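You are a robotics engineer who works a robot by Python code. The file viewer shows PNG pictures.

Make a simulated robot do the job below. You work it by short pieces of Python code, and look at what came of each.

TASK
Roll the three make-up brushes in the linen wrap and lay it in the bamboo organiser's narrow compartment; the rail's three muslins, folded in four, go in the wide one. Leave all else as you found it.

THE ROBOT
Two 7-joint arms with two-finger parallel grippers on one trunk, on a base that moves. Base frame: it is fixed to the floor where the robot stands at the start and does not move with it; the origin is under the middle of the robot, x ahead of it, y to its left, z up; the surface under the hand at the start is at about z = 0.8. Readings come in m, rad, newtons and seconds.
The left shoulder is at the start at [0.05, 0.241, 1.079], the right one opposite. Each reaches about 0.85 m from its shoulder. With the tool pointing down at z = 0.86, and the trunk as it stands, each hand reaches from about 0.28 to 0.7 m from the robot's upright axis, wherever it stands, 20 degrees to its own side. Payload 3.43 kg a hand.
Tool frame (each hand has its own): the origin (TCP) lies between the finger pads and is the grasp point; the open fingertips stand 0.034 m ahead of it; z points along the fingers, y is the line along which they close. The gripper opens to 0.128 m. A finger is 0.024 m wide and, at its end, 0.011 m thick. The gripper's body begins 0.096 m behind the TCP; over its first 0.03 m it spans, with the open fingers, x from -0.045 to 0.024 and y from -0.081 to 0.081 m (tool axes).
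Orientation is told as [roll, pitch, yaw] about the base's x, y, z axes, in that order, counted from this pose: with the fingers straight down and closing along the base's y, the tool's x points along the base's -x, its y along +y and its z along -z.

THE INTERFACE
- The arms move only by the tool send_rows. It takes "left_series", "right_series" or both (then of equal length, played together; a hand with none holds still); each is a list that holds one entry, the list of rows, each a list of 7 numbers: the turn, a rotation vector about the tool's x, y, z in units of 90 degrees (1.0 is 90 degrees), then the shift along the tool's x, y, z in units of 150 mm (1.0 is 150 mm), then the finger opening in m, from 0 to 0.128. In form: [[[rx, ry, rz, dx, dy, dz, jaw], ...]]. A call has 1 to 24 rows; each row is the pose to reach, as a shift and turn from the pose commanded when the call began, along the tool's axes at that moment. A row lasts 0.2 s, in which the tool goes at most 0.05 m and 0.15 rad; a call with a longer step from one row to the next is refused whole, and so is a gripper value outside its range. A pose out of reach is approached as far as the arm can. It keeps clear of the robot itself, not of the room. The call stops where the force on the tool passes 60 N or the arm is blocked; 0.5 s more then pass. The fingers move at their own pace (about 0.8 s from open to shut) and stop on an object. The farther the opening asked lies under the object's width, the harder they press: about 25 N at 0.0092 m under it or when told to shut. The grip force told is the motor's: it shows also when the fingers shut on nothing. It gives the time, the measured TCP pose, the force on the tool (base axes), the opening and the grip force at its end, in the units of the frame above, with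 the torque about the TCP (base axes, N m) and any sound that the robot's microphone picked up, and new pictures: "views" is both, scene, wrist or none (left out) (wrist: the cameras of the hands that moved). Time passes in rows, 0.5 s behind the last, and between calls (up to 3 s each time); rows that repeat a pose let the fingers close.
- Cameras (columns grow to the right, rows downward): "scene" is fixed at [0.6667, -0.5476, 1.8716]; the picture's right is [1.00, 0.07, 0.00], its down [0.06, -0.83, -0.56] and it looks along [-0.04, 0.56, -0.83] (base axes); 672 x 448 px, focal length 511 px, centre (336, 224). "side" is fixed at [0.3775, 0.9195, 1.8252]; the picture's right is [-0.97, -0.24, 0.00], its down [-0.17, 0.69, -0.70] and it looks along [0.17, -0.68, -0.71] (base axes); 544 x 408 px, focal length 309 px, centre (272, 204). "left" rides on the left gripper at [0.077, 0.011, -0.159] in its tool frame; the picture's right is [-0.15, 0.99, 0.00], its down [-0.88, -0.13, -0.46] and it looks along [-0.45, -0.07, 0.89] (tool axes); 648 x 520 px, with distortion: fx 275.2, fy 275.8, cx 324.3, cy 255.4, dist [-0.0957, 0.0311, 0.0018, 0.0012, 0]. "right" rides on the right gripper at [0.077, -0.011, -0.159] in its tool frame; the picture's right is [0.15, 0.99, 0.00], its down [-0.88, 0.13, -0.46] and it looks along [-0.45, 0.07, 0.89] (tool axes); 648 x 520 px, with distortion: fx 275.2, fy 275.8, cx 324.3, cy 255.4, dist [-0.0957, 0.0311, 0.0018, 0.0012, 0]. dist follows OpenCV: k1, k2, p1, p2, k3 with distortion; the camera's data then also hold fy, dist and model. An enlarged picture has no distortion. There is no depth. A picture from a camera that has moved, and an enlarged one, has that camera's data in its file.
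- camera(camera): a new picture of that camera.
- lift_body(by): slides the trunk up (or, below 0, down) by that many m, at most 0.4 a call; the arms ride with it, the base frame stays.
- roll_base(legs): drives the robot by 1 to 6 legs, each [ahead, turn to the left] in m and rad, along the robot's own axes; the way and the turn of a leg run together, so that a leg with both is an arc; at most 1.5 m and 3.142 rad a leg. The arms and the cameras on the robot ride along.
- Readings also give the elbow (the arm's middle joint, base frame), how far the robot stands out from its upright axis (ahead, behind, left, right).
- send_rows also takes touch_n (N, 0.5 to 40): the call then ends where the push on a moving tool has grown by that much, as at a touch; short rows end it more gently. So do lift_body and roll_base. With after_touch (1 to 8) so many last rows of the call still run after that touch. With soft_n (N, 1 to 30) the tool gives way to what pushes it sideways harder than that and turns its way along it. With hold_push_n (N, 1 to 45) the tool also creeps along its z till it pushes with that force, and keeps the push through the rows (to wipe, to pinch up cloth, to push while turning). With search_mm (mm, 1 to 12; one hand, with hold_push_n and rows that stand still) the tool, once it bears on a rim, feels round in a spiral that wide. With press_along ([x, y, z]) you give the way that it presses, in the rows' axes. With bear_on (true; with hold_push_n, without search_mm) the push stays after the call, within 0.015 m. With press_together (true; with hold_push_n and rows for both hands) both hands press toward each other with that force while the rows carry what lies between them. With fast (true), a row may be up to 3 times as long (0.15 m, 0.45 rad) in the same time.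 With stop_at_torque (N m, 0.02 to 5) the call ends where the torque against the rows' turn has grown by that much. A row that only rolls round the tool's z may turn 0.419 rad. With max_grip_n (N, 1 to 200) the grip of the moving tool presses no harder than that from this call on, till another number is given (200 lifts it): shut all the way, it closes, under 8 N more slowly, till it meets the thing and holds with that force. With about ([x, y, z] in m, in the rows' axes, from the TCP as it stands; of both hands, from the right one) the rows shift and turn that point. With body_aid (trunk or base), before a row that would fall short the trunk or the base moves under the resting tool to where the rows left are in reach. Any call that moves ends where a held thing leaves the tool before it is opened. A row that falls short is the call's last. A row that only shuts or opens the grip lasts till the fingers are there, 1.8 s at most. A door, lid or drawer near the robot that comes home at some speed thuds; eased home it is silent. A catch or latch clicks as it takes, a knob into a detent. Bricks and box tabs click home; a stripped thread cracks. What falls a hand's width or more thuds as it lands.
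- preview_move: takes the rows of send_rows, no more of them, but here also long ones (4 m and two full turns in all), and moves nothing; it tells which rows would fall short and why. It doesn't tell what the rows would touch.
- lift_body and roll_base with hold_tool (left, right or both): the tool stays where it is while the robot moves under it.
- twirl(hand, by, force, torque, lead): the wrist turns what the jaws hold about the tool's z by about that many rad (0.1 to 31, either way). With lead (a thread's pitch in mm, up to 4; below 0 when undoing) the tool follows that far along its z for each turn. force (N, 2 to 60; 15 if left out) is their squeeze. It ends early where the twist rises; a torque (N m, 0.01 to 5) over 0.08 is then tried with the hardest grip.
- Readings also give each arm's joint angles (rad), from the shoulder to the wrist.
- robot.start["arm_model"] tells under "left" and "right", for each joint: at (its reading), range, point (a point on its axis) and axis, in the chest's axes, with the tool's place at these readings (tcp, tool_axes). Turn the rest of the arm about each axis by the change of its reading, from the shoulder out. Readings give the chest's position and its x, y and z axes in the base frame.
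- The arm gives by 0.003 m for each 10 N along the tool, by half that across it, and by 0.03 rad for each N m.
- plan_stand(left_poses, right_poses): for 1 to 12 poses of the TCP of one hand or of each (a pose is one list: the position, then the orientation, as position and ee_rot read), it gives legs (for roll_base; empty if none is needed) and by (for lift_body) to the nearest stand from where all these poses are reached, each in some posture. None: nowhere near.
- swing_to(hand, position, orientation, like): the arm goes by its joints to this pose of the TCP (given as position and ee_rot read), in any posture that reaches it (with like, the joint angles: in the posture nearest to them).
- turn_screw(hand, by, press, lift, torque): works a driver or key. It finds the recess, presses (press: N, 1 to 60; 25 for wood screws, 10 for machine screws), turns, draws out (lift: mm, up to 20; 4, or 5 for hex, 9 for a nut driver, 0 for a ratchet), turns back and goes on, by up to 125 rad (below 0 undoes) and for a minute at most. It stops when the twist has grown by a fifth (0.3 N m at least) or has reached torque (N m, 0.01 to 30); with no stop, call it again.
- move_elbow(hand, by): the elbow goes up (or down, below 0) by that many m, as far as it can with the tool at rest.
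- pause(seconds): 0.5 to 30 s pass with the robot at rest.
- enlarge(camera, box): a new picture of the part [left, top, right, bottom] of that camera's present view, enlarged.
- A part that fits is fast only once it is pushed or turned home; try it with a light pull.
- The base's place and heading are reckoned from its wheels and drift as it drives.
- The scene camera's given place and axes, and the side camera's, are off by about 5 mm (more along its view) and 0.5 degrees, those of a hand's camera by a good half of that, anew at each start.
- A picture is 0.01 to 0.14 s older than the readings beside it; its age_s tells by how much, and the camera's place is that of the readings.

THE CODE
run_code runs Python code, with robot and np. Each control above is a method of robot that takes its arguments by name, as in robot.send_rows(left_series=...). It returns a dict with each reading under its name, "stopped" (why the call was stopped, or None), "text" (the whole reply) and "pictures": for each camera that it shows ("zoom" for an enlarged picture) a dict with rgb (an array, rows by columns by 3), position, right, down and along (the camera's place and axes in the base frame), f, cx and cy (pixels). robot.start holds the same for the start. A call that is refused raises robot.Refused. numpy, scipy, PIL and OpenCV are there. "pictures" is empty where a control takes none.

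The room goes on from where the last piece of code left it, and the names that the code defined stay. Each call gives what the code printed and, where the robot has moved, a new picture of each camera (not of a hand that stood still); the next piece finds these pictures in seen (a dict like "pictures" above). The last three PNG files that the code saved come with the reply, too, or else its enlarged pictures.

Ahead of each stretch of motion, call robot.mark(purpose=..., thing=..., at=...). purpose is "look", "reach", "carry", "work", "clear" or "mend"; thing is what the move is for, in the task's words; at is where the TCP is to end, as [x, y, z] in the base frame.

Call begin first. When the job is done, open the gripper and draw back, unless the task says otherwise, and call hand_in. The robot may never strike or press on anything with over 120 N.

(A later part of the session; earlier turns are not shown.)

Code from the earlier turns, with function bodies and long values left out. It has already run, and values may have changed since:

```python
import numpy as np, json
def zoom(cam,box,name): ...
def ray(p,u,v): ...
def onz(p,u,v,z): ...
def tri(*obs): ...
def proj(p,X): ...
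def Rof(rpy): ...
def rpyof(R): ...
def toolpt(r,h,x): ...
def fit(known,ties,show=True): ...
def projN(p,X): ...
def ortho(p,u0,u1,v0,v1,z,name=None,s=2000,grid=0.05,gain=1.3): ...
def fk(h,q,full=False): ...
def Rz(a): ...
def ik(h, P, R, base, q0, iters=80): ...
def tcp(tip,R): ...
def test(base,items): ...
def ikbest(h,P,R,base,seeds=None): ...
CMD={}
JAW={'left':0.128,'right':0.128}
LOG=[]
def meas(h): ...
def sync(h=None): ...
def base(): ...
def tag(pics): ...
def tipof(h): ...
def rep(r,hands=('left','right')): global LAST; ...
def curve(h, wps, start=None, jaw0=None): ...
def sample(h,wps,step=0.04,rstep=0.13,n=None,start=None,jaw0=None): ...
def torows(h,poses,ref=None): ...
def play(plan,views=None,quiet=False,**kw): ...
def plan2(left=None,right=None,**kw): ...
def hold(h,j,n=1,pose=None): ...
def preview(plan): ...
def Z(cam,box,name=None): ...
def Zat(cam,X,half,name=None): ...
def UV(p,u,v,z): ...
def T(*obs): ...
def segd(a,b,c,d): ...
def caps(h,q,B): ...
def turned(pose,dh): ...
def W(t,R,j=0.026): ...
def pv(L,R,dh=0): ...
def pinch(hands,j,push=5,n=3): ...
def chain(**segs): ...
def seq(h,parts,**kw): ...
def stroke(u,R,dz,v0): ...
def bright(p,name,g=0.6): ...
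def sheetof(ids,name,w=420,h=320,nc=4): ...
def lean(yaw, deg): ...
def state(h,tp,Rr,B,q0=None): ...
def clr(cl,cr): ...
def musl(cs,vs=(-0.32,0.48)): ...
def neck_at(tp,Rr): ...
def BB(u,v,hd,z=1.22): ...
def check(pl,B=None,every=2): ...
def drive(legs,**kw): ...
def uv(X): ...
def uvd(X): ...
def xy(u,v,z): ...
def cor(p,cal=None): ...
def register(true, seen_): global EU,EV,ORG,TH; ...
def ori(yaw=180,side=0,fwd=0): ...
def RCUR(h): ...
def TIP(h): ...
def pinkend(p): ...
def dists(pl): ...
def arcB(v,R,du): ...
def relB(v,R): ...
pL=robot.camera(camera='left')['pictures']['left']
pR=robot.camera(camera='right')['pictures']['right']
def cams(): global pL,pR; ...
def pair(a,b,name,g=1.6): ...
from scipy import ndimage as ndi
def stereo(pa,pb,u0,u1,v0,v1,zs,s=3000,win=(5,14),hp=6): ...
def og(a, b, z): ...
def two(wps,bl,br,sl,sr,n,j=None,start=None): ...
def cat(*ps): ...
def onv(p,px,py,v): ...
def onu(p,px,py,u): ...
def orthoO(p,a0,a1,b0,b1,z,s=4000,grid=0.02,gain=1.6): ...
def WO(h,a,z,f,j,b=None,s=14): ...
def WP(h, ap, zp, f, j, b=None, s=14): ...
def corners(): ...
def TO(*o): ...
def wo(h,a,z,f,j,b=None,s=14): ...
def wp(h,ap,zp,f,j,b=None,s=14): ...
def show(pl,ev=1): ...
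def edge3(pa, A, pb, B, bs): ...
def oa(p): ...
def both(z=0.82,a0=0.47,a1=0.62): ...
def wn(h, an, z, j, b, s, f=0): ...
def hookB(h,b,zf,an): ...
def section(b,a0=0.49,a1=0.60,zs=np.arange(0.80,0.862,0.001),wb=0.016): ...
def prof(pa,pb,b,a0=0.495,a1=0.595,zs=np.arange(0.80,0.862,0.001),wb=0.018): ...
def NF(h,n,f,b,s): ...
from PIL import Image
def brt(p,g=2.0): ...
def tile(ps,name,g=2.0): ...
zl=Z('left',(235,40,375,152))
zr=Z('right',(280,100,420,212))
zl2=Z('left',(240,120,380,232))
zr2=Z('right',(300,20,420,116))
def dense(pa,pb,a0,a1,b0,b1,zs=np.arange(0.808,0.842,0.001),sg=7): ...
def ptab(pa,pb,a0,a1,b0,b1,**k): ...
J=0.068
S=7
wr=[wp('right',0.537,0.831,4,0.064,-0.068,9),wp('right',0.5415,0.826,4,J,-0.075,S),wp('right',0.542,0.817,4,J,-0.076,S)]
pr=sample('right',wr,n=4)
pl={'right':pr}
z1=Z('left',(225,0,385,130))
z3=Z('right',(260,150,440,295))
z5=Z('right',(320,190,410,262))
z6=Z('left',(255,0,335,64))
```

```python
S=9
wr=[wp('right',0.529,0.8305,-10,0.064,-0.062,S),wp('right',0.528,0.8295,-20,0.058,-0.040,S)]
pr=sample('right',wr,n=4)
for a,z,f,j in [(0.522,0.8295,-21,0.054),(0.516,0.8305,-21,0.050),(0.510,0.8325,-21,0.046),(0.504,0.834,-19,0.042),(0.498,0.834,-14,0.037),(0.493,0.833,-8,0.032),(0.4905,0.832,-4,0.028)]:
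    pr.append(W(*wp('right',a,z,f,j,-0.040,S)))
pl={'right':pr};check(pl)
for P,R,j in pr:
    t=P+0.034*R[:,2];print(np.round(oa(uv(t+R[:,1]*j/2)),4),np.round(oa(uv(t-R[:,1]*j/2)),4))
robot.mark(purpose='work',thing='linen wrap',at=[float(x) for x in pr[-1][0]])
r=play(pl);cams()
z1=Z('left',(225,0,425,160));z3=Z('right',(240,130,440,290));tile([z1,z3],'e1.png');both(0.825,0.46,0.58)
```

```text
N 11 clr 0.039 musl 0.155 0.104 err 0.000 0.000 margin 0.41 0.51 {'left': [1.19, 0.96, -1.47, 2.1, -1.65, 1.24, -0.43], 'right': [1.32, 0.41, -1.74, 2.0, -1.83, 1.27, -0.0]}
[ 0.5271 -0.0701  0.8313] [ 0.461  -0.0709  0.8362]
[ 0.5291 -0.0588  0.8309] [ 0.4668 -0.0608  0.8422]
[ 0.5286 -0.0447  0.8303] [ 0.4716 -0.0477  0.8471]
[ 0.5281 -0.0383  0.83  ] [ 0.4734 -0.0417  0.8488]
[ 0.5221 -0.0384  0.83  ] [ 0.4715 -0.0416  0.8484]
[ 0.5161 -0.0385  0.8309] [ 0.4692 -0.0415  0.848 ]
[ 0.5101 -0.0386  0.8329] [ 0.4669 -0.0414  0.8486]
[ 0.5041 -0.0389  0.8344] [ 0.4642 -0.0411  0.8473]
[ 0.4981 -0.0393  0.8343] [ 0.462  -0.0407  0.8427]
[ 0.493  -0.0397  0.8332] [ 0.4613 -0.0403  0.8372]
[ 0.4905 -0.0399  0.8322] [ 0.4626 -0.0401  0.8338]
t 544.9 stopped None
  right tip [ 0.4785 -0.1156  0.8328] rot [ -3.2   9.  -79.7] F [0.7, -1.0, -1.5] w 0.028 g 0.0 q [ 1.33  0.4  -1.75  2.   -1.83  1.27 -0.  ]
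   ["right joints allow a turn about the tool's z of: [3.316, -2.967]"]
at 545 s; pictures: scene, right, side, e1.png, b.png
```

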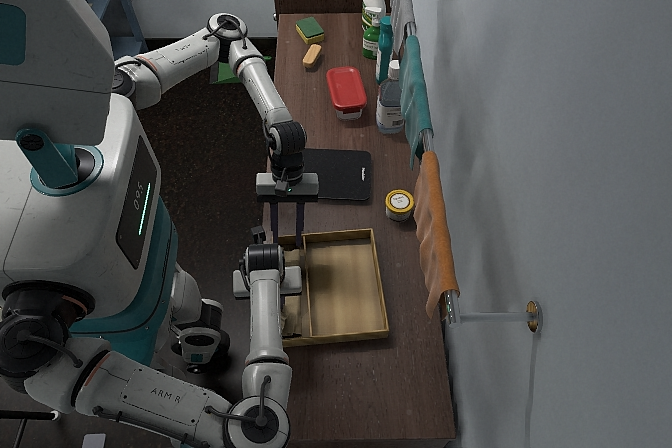

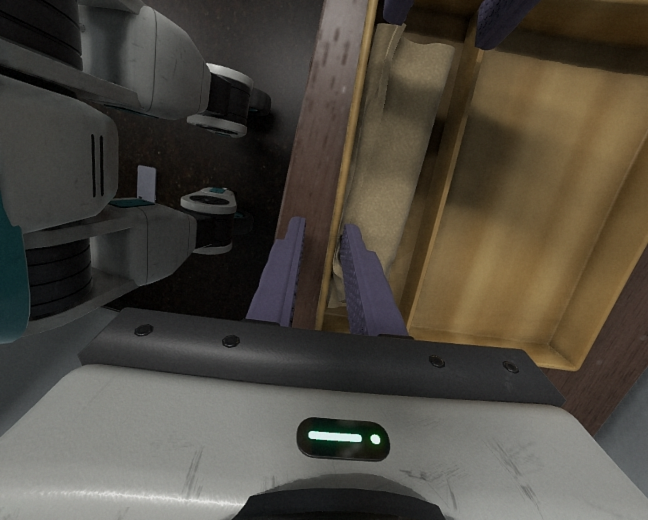

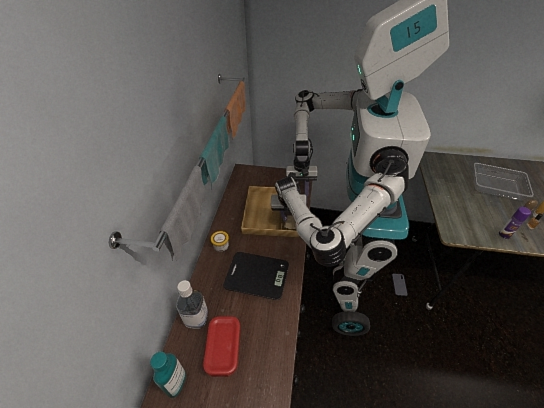

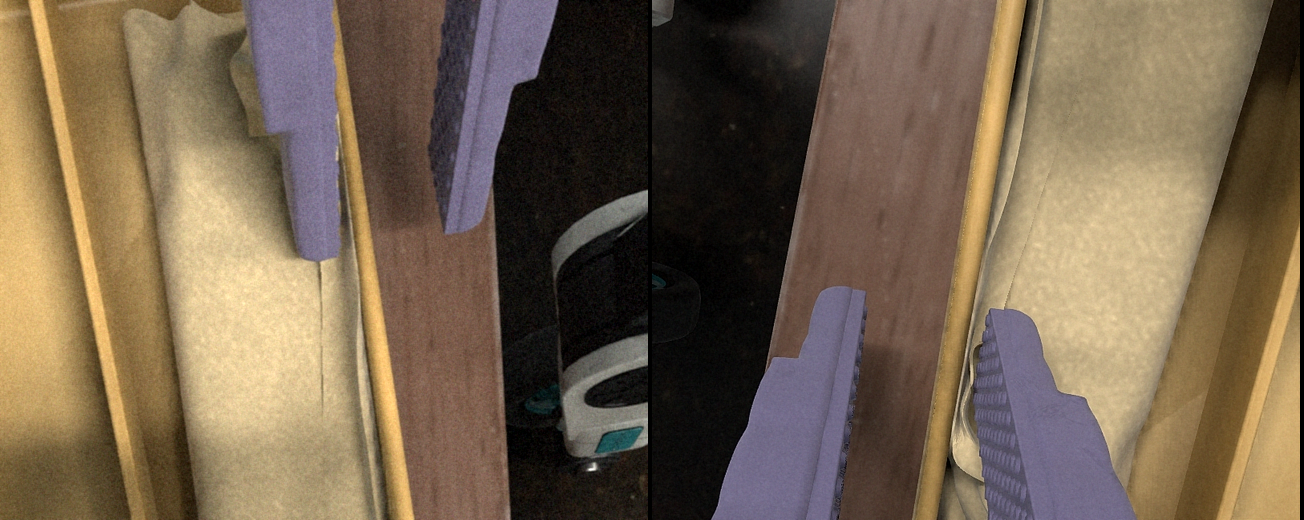

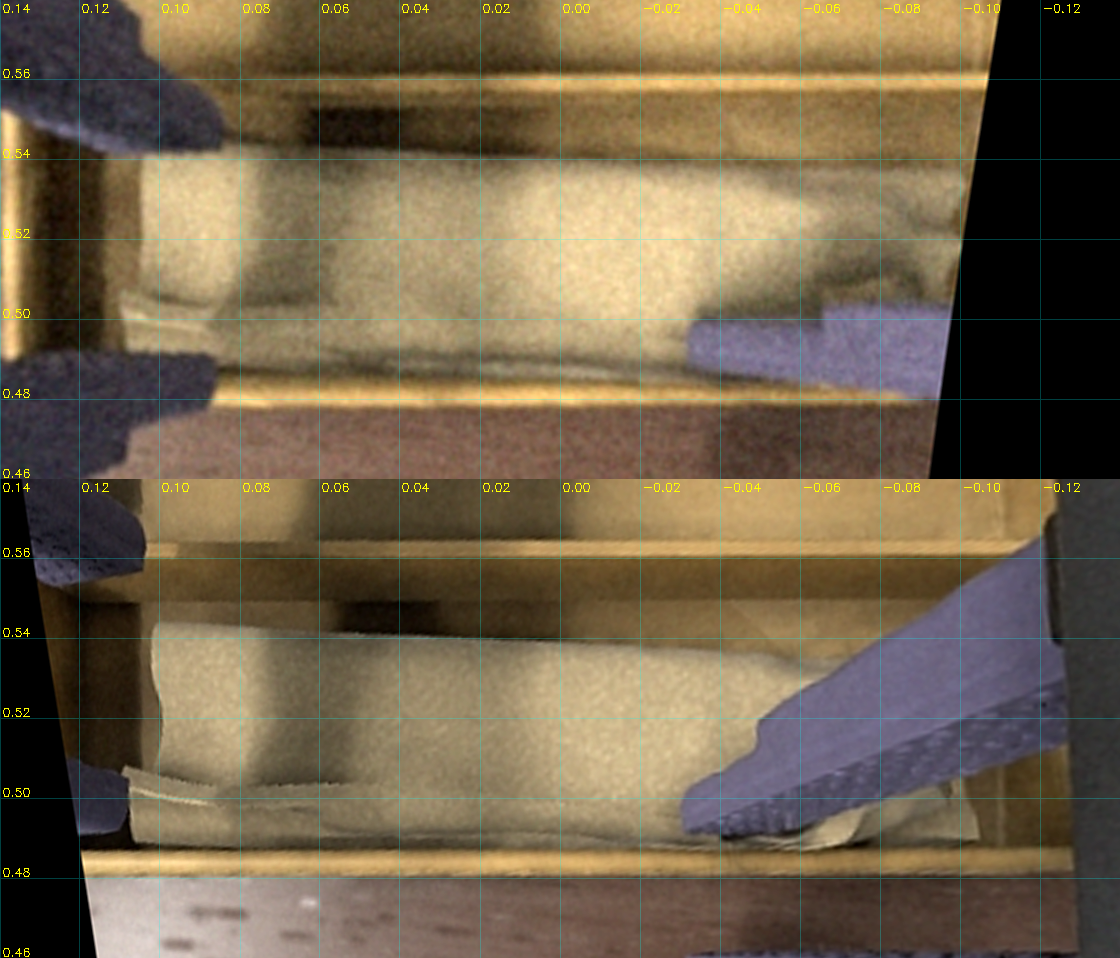

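```python
z3=Z('right',(305,225,385,320));z4=Z('right',(325,130,405,230));z5=Z('right',(345,15,445,130))
tile([z3,z4,z5],'e1.png',2.4)
z1=Z('left',(280,0,360,90));z2=Z('left',(300,80,380,170));z6=Z('left',(295,165,375,250))
tile([z1,z2,z6],'e2.png',2.2)
```

```text
at 545 s; pictures: e1.png, e2.png
```

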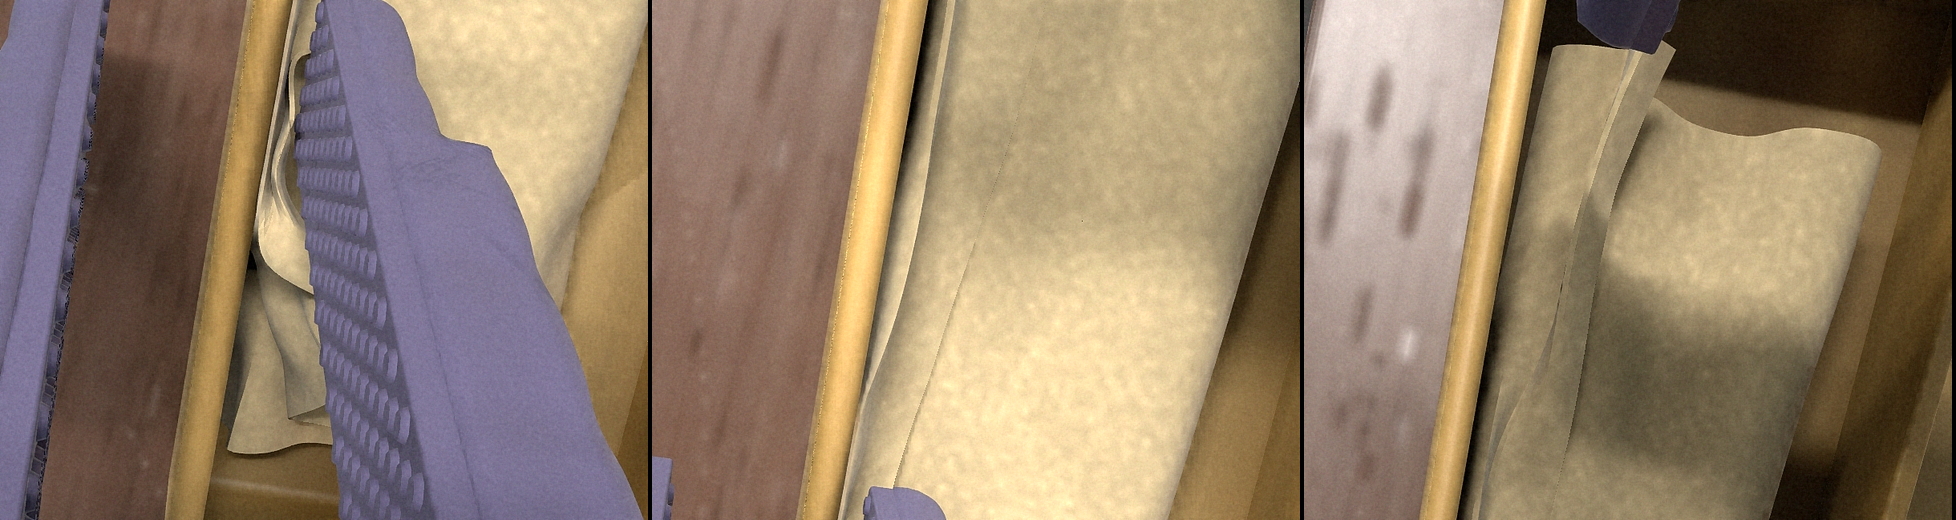

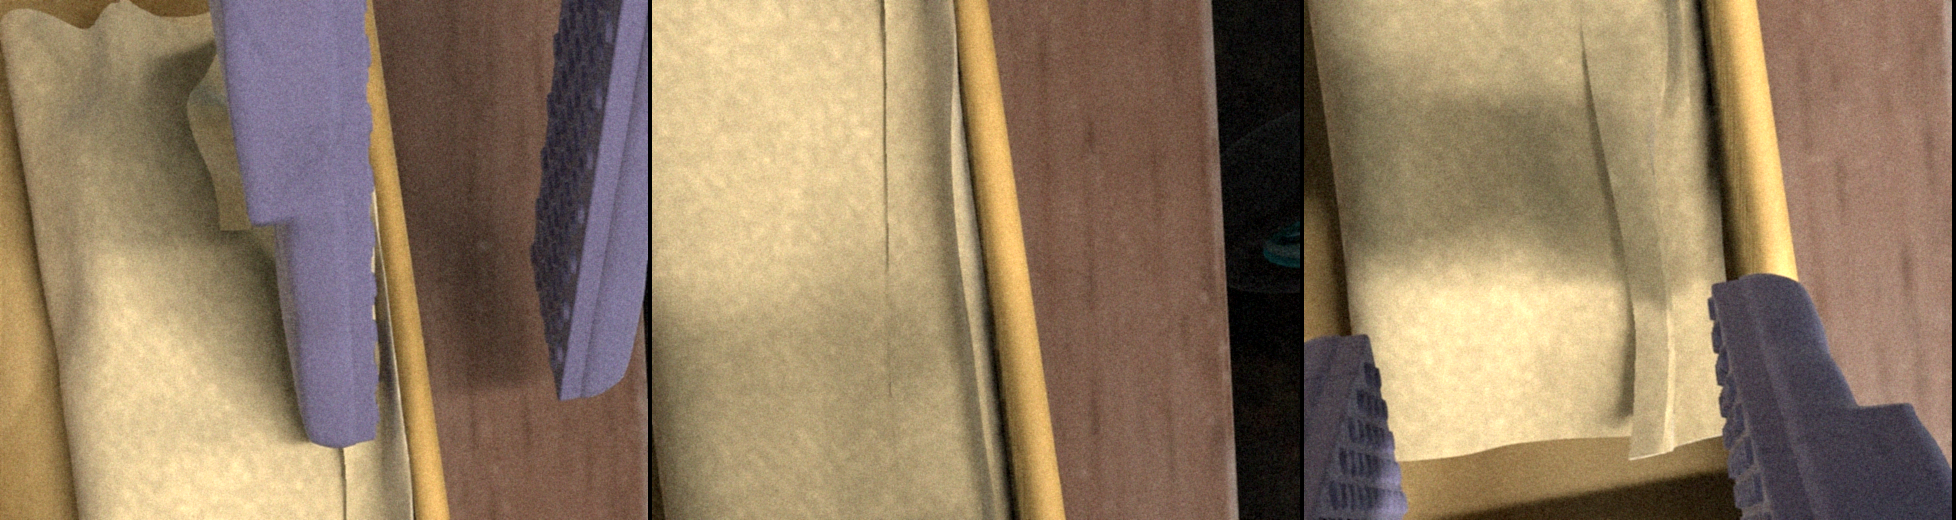

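```python
print('left corner',TO((z5,371,49),(z6,326,459)),'left far end',TO((z5,575,150),(z6,60,455)))
zl=Z('left',(255,55,395,167));zr=Z('right',(315,120,455,232));zl2=Z('left',(255,130,395,242));zr2=Z('right',(335,30,475,142))
ptab(zl,zr,0.484,0.546,-0.03,0.05,zs=np.arange(0.808,0.848,0.001))
ptab(zl2,zr2,0.484,0.546,0.03,0.10,zs=np.arange(0.808,0.848,0.001))
im=np.hstack([np.vstack([orthoO(p,0.48,0.55,-0.035,0.045,z,s=6000,gain=1.9) for p in (zl,zr)]) for z in (0.822,0.830)]);Image.fromarray(im).save('b.png')
```

```text
left corner (array([0.5075, 0.1089, 0.8255]), array([0.0005, 0.0005])) left far end (array([0.5457, 0.1027, 0.8199]), array([0.0007, 0.0007]))
        0.045   0.035   0.025   0.015   0.005  -0.005  -0.015  -0.025
0.544  834(3)  834(3)  831(1)  808(2)  847(9)  847(9)  818(9)  819(6)
0.540  829(2)  829(2)  847(1)  817(2)  817(8)  818(9)  816(9)  808(3)
0.536  818(2)  818(3)  846(1)  834(2)  820(7)  819(8)  821(5)  814(3)
0.532  817(2)  817(3)  823(2)  822(3)  821(6)  821(6)  821(4)  821(3)
0.528  826(2)  812(2)  839(2)  821(2)  820(6)  837(6)  821(3)  821(4)
0.524  822(3)  814(2)  837(2)  818(2)  830(6)  830(6)  819(2)  820(4)
0.520  822(3)  814(2)  840(3)  817(3)  830(5)  830(5)  819(3)  819(3)
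0.516  846(4)  846(4)  844(2)  811(3)  816(5)  847(5)  817(3)  819(5)
0.512  842(4)  842(4)  844(3)  816(3)  816(6)  816(6)  817(4)  819(3)
0.508  839(4)  839(4)  815(3)  816(4)  839(6)  816(6)  835(3)  819(3)
0.504  835(4)  835(4)  841(2)  808(2)  810(6)  810(6)  817(3)  832(4)
0.500  831(4)  831(4)  819(3)  811(3)  811(6)  811(5)  816(2)  831(8)
0.496  828(5)  828(4)  819(2)  837(2)  837(7)  837(6)  828(2)  830(7)
0.492  824(5)  824(4)  820(2)  820(2)  837(7)  841(7)  839(2)  830(8)
0.488  820(3)  821(3)  828(3)  829(4)  816(7)  839(7)  839(4)  830(5)
        0.095   0.085   0.075   0.065   0.055   0.045   0.035
0.544  823(2)  820(3)  821(3)  845(2)  819(3)  808(2)  819(2)
0.540  840(2)  819(2)  820(2)  829(2)  809(2)  845(1)  820(2)
0.536  821(2)  809(4)  808(2)  830(3)  830(2)  822(2)  843(4)
0.532  820(4)  820(3)  843(2)  816(2)  837(3)  822(2)  822(4)
0.528  844(3)  819(3)  820(2)  815(2)  838(3)  808(2)  808(4)
0.524  844(4)  817(2)  818(2)  836(1)  820(2)  818(1)  817(2)
0.520  832(3)  816(2)  818(3)  812(2)  840(3)  818(1)  826(1)
0.516  813(2)  810(2)  825(3)  818(2)  817(3)  838(0)  847(3)
0.512  813(3)  814(5)  824(3)  811(2)  831(3)  817(1)  835(3)
0.508  831(3)  814(5)  825(2)  817(2)  817(4)  824(1)  824(4)
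0.504  830(5)  825(3)  826(2)  808(2)  818(3)  808(1)  813(2)
0.500  834(2)  824(3)  842(2)  840(2)  818(2)  839(1)  813(4)
0.496  812(3)  811(3)  819(3)  833(2)  834(2)  831(1)  813(5)
0.492  811(3)  819(3)  818(2)  833(3)  834(2)  834(2)  813(3)
0.488  810(3)  820(4)  826(3)  833(3)  834(3)  834(4)  834(3)
at 545 s; pictures: b.png
```

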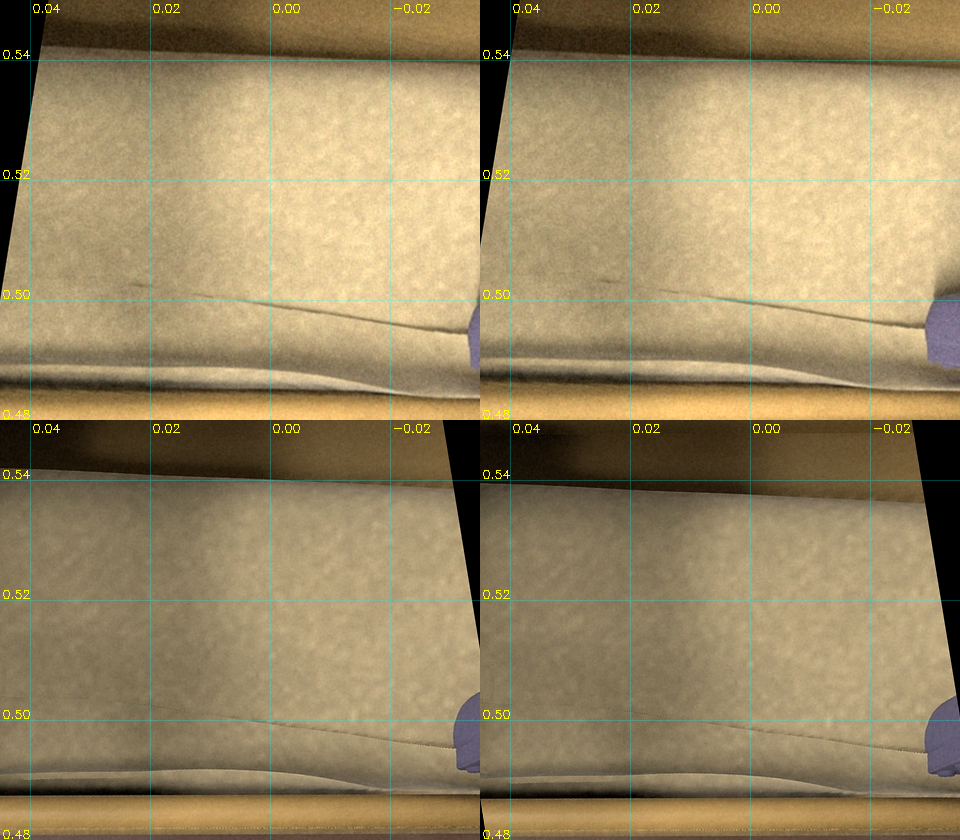

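```python
def wallprof(p,b,z=0.8385,a0=0.47,a1=0.50):
    I=orthoO(p,a0,a1,b-0.006,b+0.006,z,s=4000,grid=9,gain=1.0).astype(float)
    y=(I[:,:,0]-I[:,:,2]).mean(1)[::-1];A=a0+(np.arange(len(y))+.5)/4000
    return ' '.join('%d'%v for v in y[::4])
print(np.round(0.47+np.arange(30)*0.001,3))
for b in (0.07,0.03,-0.01): print(b,'L',wallprof(pL,b));print(b,'R',wallprof(pR,b))
for h in ('left','right'):
    P,R=meas(h);t=P+0.034*R[:,2];print(h,np.round(oa(uv(t)),4))
im=np.vstack([orthoO(p,0.47,0.52,-0.06,0.11,0.8385,s=6000,gain=1.9) for p in (pL,pR)]);Image.fromarray(im).save('b.png')
```

```text
[0.47  0.471 0.472 0.473 0.474 0.475 0.476 0.477 0.478 0.479 0.48  0.481
 0.482 0.483 0.484 0.485 0.486 0.487 0.488 0.489 0.49  0.491 0.492 0.493
 0.494 0.495 0.496 0.497 0.498 0.499]
0.07 L 25 24 24 24 24 23 24 23 22 25 33 47 56 57 53 46 38 32 25 20 20 21 24 26 26 26 27 26 25 25
0.07 R 15 15 15 15 14 15 14 14 13 14 26 46 56 56 53 47 31 18 18 20 23 24 25 24 24 23 22 21 20 20
0.03 L 24 25 26 25 24 24 23 24 23 25 31 44 54 58 54 46 36 28 19 17 18 18 18 19 24 26 28 29 30 31
0.03 R 19 18 18 19 18 17 17 17 15 16 25 43 55 56 54 48 32 18 15 17 17 18 23 26 27 27 27 28 28 27
-0.01 L 26 25 24 24 25 25 25 24 24 25 30 43 55 61 59 51 40 29 23 21 20 22 24 28 30 33 34 33 34 37
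-0.01 R 22 22 23 22 22 21 21 21 20 21 29 45 58 61 59 52 38 23 18 19 21 24 28 29 32 33 33 34 34 35
left [0.5183 0.0967 0.8681]
right [ 0.4751 -0.0404  0.8328]
at 545 s; pictures: b.png
```

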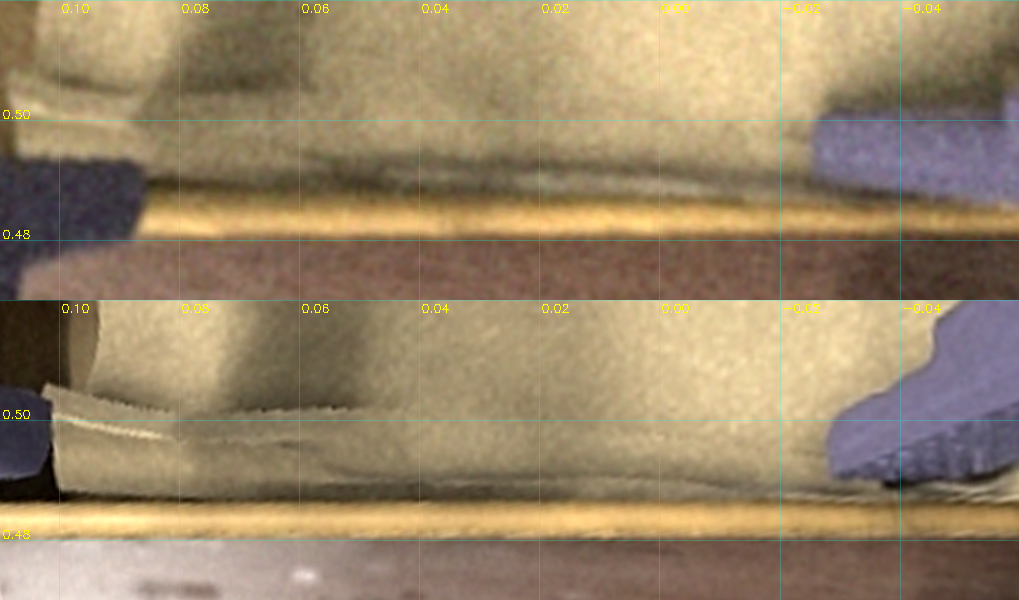

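```python
def ST(h,an,af,z,b,s=18): return NF(h,(an,z),(af,z),b,s)
br,bl=-0.023,0.086
pr=sample('right',[ST('right',0.470,0.501,0.832,-0.032,14),ST('right',0.471,0.503,0.8225,br)],n=7)
pll=sample('left',[ST('left',0.474,0.513,0.852,0.090),ST('left',0.472,0.512,0.835,bl),ST('left',0.472,0.511,0.8175,bl)],n=7)
pr+=[W(*ST('right',0.472,0.501,0.822,br)),W(*ST('right',0.474,0.498,0.822,br)),W(*ST('right',0.475,0.495,0.822,br)),W(*ST('right',0.4762,0.4922,0.822,br))]
pll+=[W(*ST('left',0.473,0.506,0.817,bl)),W(*ST('left',0.474,0.501,0.817,bl)),W(*ST('left',0.475,0.496,0.817,bl)),W(*ST('left',0.4762,0.4922,0.817,bl))]
pl={'right':pr,'left':pll};check(pl,every=1)
for h in pl:
  for P,R,j in pl[h]:
    t=P+0.034*R[:,2];print(h,np.round(oa(uv(t+R[:,1]*j/2)),4),np.round(oa(uv(t-R[:,1]*j/2)),4))
```

```text
N 11 clr 0.027 musl 0.165 0.188 err 0.000 0.000 margin 0.28 0.45 {'left': [0.97, 0.95, -1.46, 2.21, -1.97, 1.18, -0.28], 'right': [1.17, 0.5, -1.66, 2.06, -2.03, 1.18, -0.02]}
right [ 0.493  -0.0388  0.8323] [ 0.4645 -0.039   0.8336]
right [ 0.4964 -0.0368  0.8324] [ 0.4671 -0.037   0.8331]
right [ 0.4992 -0.0347  0.8324] [ 0.469  -0.0347  0.8325]
right [ 0.5009 -0.0322  0.8323] [ 0.47   -0.0322  0.8318]
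right [ 0.5019 -0.0287  0.8301] [ 0.4705 -0.0287  0.8294]
right [ 0.5027 -0.0248  0.8252] [ 0.4709 -0.0246  0.8244]
right [ 0.503  -0.0231  0.8229] [ 0.471  -0.0229  0.8221]
right [ 0.501  -0.0231  0.8224] [ 0.472  -0.0229  0.8216]
right [ 0.498  -0.023   0.8223] [ 0.474  -0.023   0.8217]
right [ 0.495  -0.023   0.8222] [ 0.475  -0.023   0.8218]
right [ 0.4922 -0.023   0.8222] [ 0.4762 -0.023   0.8218]
left [0.4933 0.0963 0.8681] [0.533  0.0954 0.8649]
left [0.4834 0.0942 0.8637] [0.5228 0.0935 0.8613]
left [0.4755 0.0914 0.8563] [0.5146 0.0911 0.8549]
left [0.4729 0.0878 0.8456] [0.5123 0.0877 0.8447]
left [0.472  0.0861 0.8342] [0.5119 0.0859 0.8333]
left [0.4719 0.0861 0.8226] [0.5112 0.0859 0.8217]
left [0.472  0.0861 0.818 ] [0.511  0.0859 0.817 ]
left [0.473  0.0861 0.8174] [0.506  0.0859 0.8166]
left [0.474  0.0861 0.8173] [0.501  0.0859 0.8167]
left [0.475  0.086  0.8173] [0.496  0.086  0.8167]
left [0.4762 0.086  0.8172] [0.4922 0.086  0.8168]
at 545 s; pictures: none, as the robot has not moved
```

```python
robot.mark(purpose='work',thing='linen wrap',at=[float(x) for x in pr[-1][0]])
r=play(pl)
if not r['stopped']:
    r=play({h:hold(h,0.0,1) for h in ('left','right')},max_grip_n=1.5)
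cams()
z1=Z('left',(265,20,425,260));z3=Z('right',(270,40,430,300));tile([z1,z3],'e1.png');both(0.825,0.46,0.58)
```

```text
t 547.4 stopped None
  right tip [ 0.4847 -0.0989  0.8218] rot [  1.4  17.9 -79.6] F [1.7, -1.2, -2.1] w 0.016 g 0.0 q [ 1.28  0.48 -1.77  2.06 -1.99  1.1   0.02]
  left tip [0.4769 0.0111 0.8176] rot [ 1.2 18.1 99.8] F [2.6, 0.5, 1.6] w 0.0164 g 0.9 q [ 1.14  0.96 -1.66  2.22 -1.94  1.08 -0.24]
   ["left joints allow a turn about the tool's z of: [2.967, -3.316]", "right joints allow a turn about the tool's z of: [3.84, -3.491]"]
t 552.6 stopped None
  left tip [0.476  0.0104 0.8175] rot [ 0.9 18.1 99.9] F [0.2, -0.3, 0.4] w 0.007 g 11.4 q [ 1.14  0.96 -1.66  2.23 -1.96  1.08 -0.23]
  right tip [ 0.4846 -0.0988  0.8216] rot [  1.2  17.9 -79.7] F [2.3, -0.7, -1.9] w 0.0065 g 13.1 q [ 1.28  0.48 -1.77  2.06 -1.99  1.09  0.02]
   ['left_mean force: [0.56, -0.25, 0.57]', 'right_mean force: [2.16, -0.85, -2.01]', "left joints allow a turn about the tool's z of: [2.967, -3.316]", "right joints allow a turn about the tool's z of: [3.84, -3.491]"]
at 555 s; pictures: scene, right, left, side, e1.png, b.png
```

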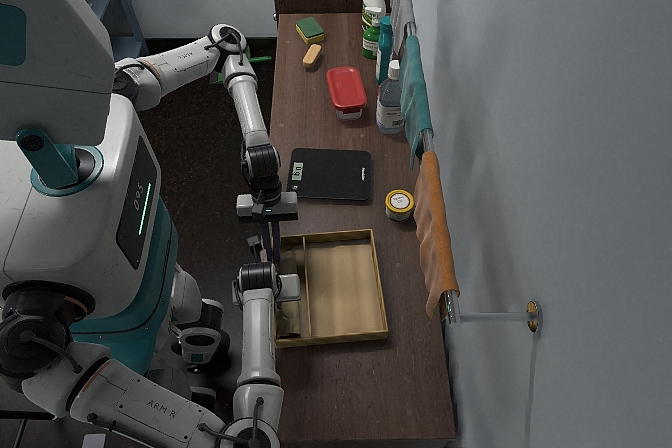

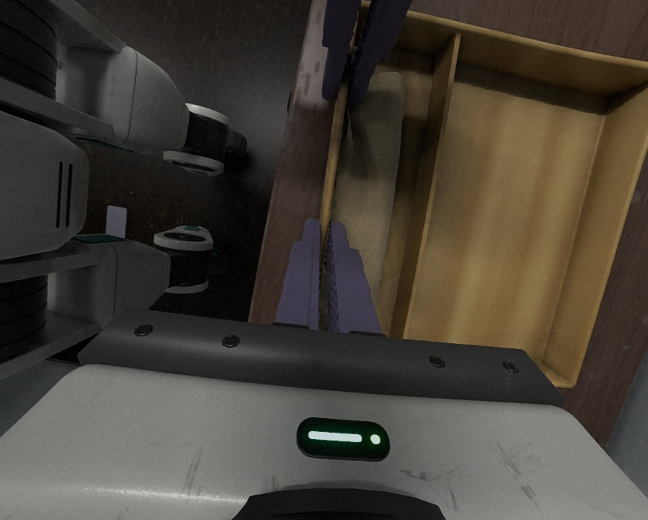

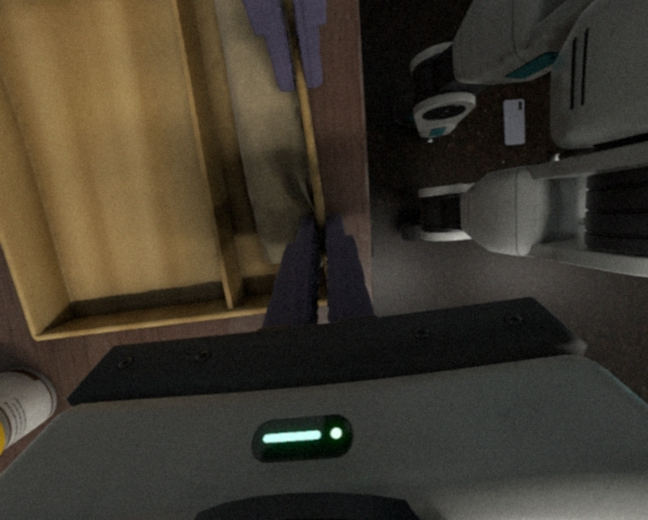

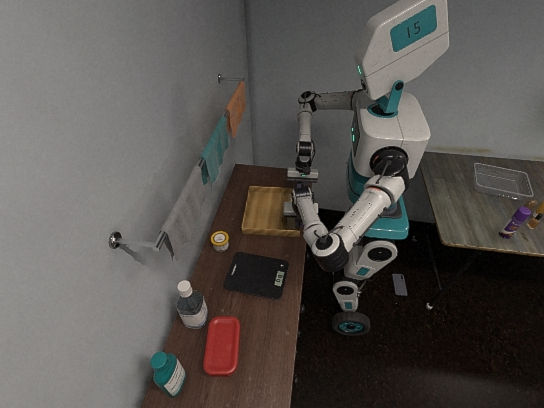

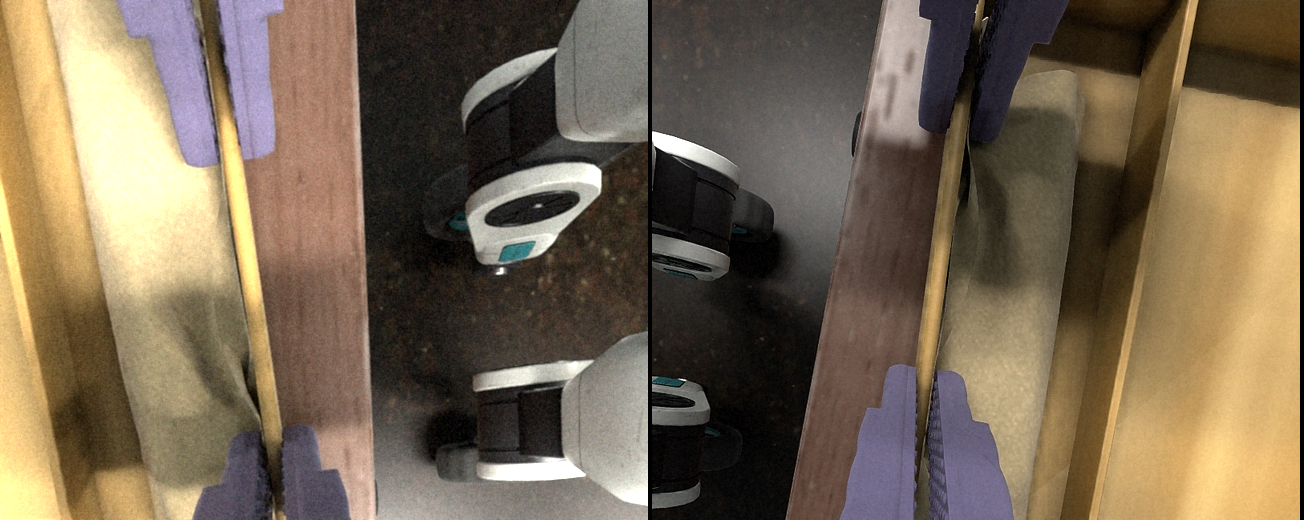

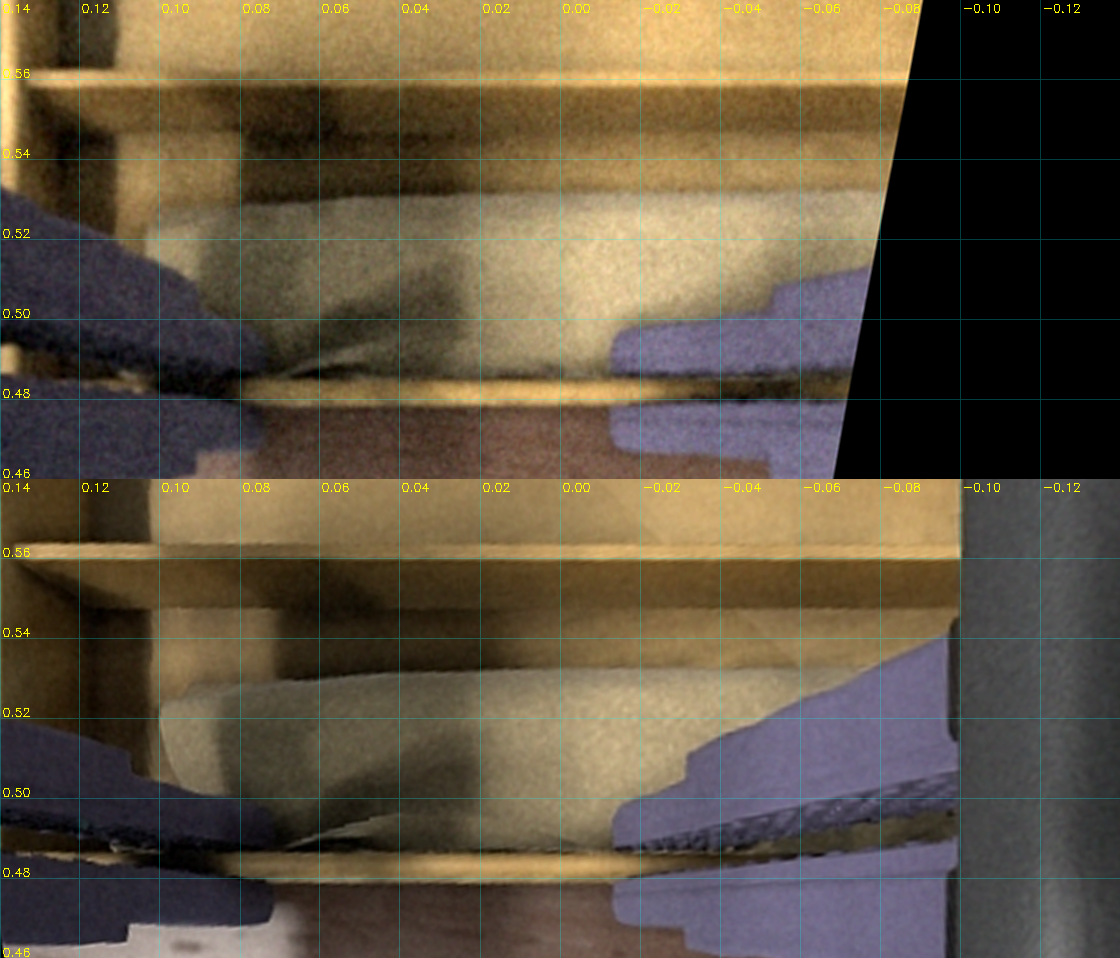

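```python
r=robot.camera(camera='left');print(r['text'][:600])
for i,x in enumerate(LOG):
    if 0.003<x.get('left_gripper_width',1)<0.009 and i>len(LOG)-25: print(i,x['time'],x['left_gripper_width'],x['left_gripper_force'],x['right_gripper_width'],x['right_gripper_force'])
print([(x['time'],x['left_gripper_width'],x['left_gripper_force'],x['right_gripper_width'],x['right_gripper_force']) for x in LOG[-16:]])
z1=Z('left',(270,70,350,225));z3=Z('right',(300,80,380,235));tile([z1,z3],'e1.png',2.4)
```

```text
taken
166 530.1 0.0071 2.9 0.0044 6.5
167 531.6 0.0064 1.6 0.0044 6.4
174 552.6 0.007 11.4 0.0065 13.1
[(513.2, 0.041, 0.1, 0.0396, 0.1), (516.5, 0.0562, 0.0, 0.0559, 0.1), (518.6, 0.0, 17.9, 0.0499, 0.2), (520.7, 0.0, 17.6, 0.0359, 0.1), (523.9, 0.0298, 0.1, 0.0158, 0.1), (524.9, 0.0298, 0.1, 0.0044, 6.2), (527.9, 0.0139, 0.1, 0.0044, 6.4), (530.1, 0.0071, 2.9, 0.0044, 6.5), (531.6, 0.0064, 1.6, 0.0044, 6.4), (533.6, 0.0024, 24.9, 0.0043, 6.1), (536.2, 0.0403, 0.0, 0.0402, 0.0), (538.9, 0.0403, 0.0, 0.0572, 0.1), (541.9, 0.0403, 0.1, 0.0679, 0.4), (544.9, 0.0403, 0.0, 0.028, 0.0), (547.4, 0.0164, 0.9, 0.016, 0.0), (552.6, 0.007, 11.4, 0.0065, 13.1)]
at 558 s; pictures: e1.png
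```

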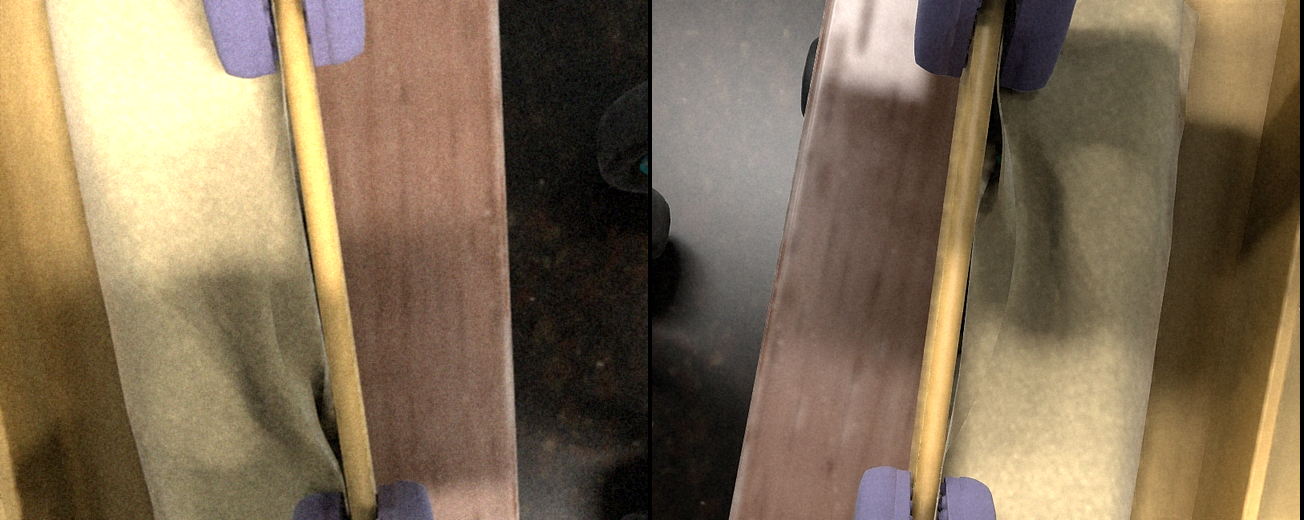

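```python
r=play({'left':hold('left',0.0082,1),'right':hold('right',0.0078,1)},max_grip_n=200)
print(r['left_gripper_width'],r['left_gripper_force'],r['right_gripper_width'],r['right_gripper_force'])
if max(r['left_gripper_force'],r['right_gripper_force'])<5:
    pl={h:[(CMD[h][0]+np.array([0,0,d]),CMD[h][1],JAW[h]) for d in np.linspace(0,dz,7)[1:]] for h,dz in (('left',0.022),('right',0.0175))}
    r=play(pl)
cams()
z1=Z('left',(265,20,385,245));z3=Z('right',(290,40,410,270));tile([z1,z3],'e1.png');both(0.825,0.46,0.58)
```

```text
t 560.4 stopped None
  left tip [0.4767 0.0104 0.8175] rot [  1.2  18.1 100. ] F [1.7, -0.4, 0.1] w 0.0119 g 0.1 q [ 1.14  0.96 -1.66  2.22 -1.94  1.08 -0.23]
  right tip [ 0.4845 -0.0988  0.8216] rot [  1.1  17.9 -79.7] F [1.6, -1.2, -2.1] w 0.0115 g 0.0 q [ 1.28  0.48 -1.77  2.06 -1.99  1.09  0.01]
   ['left_mean force: [1.26, -0.35, 0.12]', 'right_mean force: [1.96, -0.94, -1.94]', "left joints allow a turn about the tool's z of: [2.967, -3.316]", "right joints allow a turn about the tool's z of: [3.84, -3.491]"]
0.0119 0.1 0.0115 0.0
t 561.8 stopped None
  left tip [0.4761 0.0105 0.8393] rot [  1.2  18.1 100.1] F [0.6, 0.1, 1.2] w 0.0079 g 0.5 q [ 1.18  0.97 -1.62  2.26 -1.9   1.12 -0.22]
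  right tip [ 0.485  -0.0983  0.839 ] rot [  1.2  17.9 -79.6] F [-0.1, -2.5, -2.4] w 0.0071 g 0.5 q [ 1.31  0.49 -1.74  2.09 -1.95  1.12  0.02]
   ["left joints allow a turn about the tool's z of: [2.793, -3.316]", "right joints allow a turn about the tool's z of: [3.665, -3.491]"]
at 562 s; pictures: scene, right, left, side, e1.png, b.png
```

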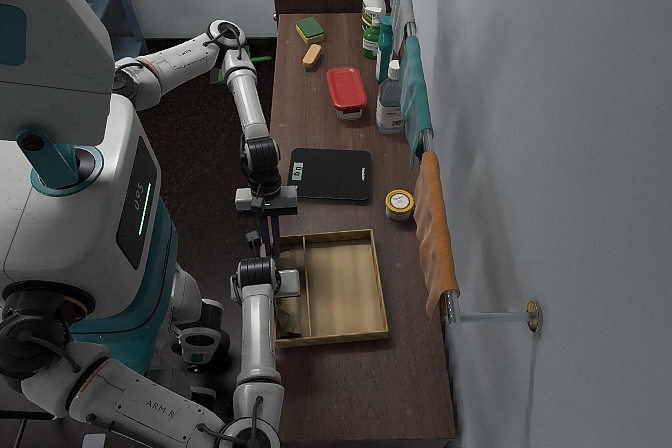

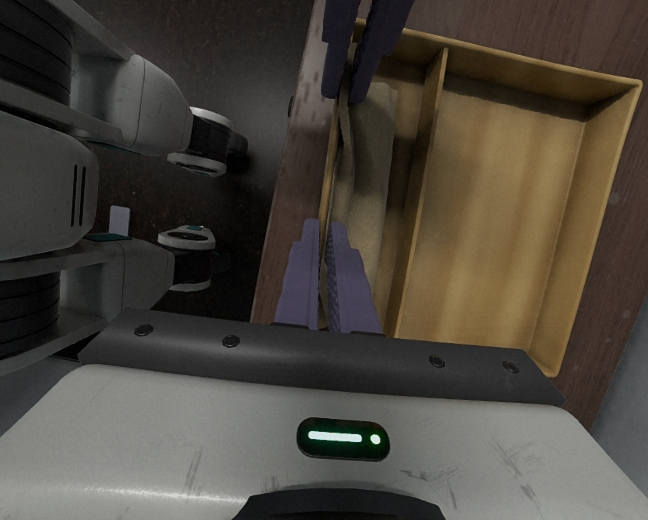

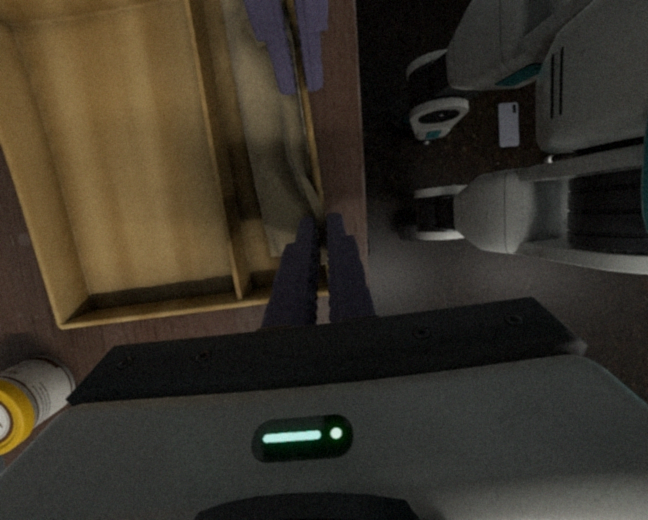

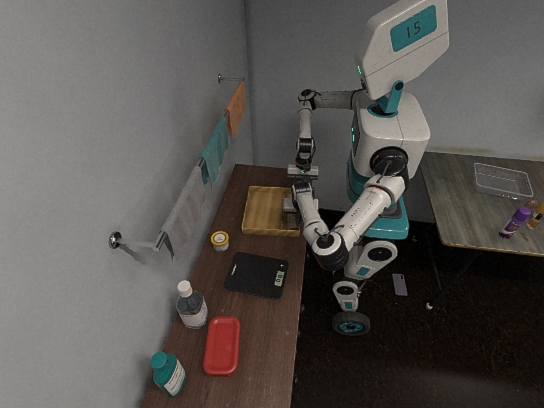

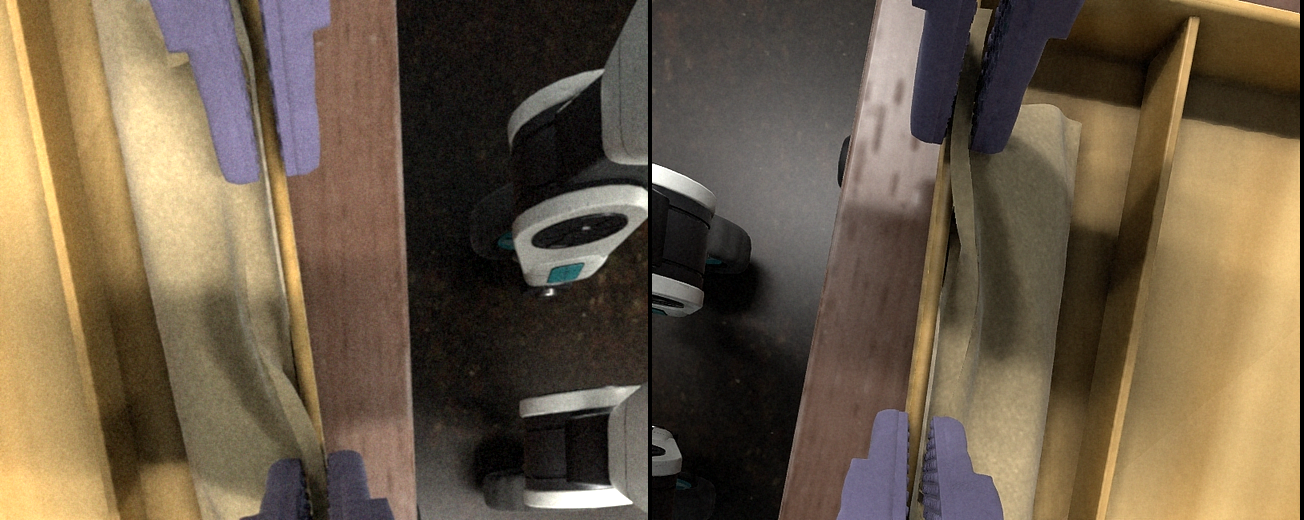

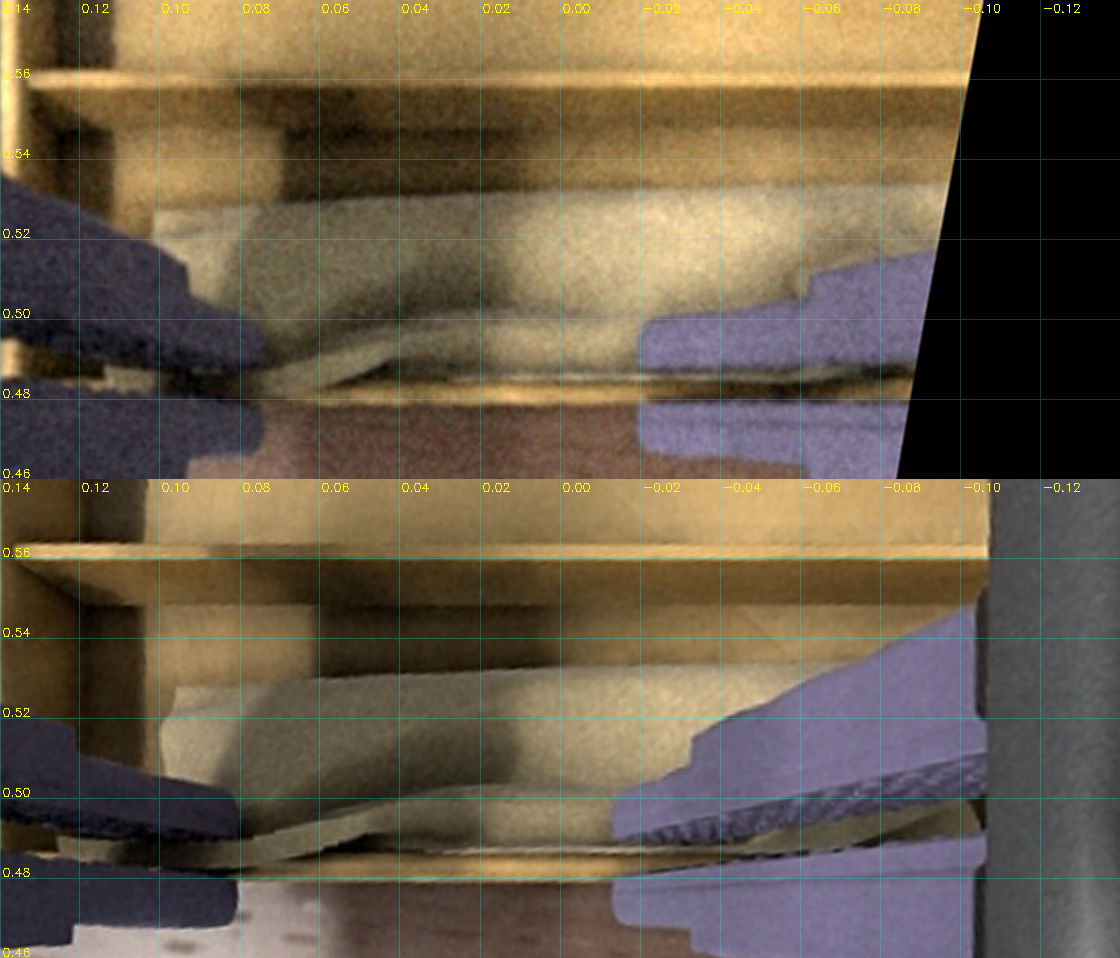

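```python
z1=Z('left',(270,75,350,150));z2=Z('left',(275,145,355,225));z3=Z('right',(305,160,385,235));z4=Z('right',(315,85,395,165));z5=Z('right',(295,225,375,335));z6=Z('left',(255,0,335,85))
tile([z1,z3],'e1.png',2.4);tile([z2,z4],'e2.png',2.6);tile([z6,z5],'e3.png',2.4)
```

```text
at 562 s; pictures: e1.png, e2.png, e3.png
```

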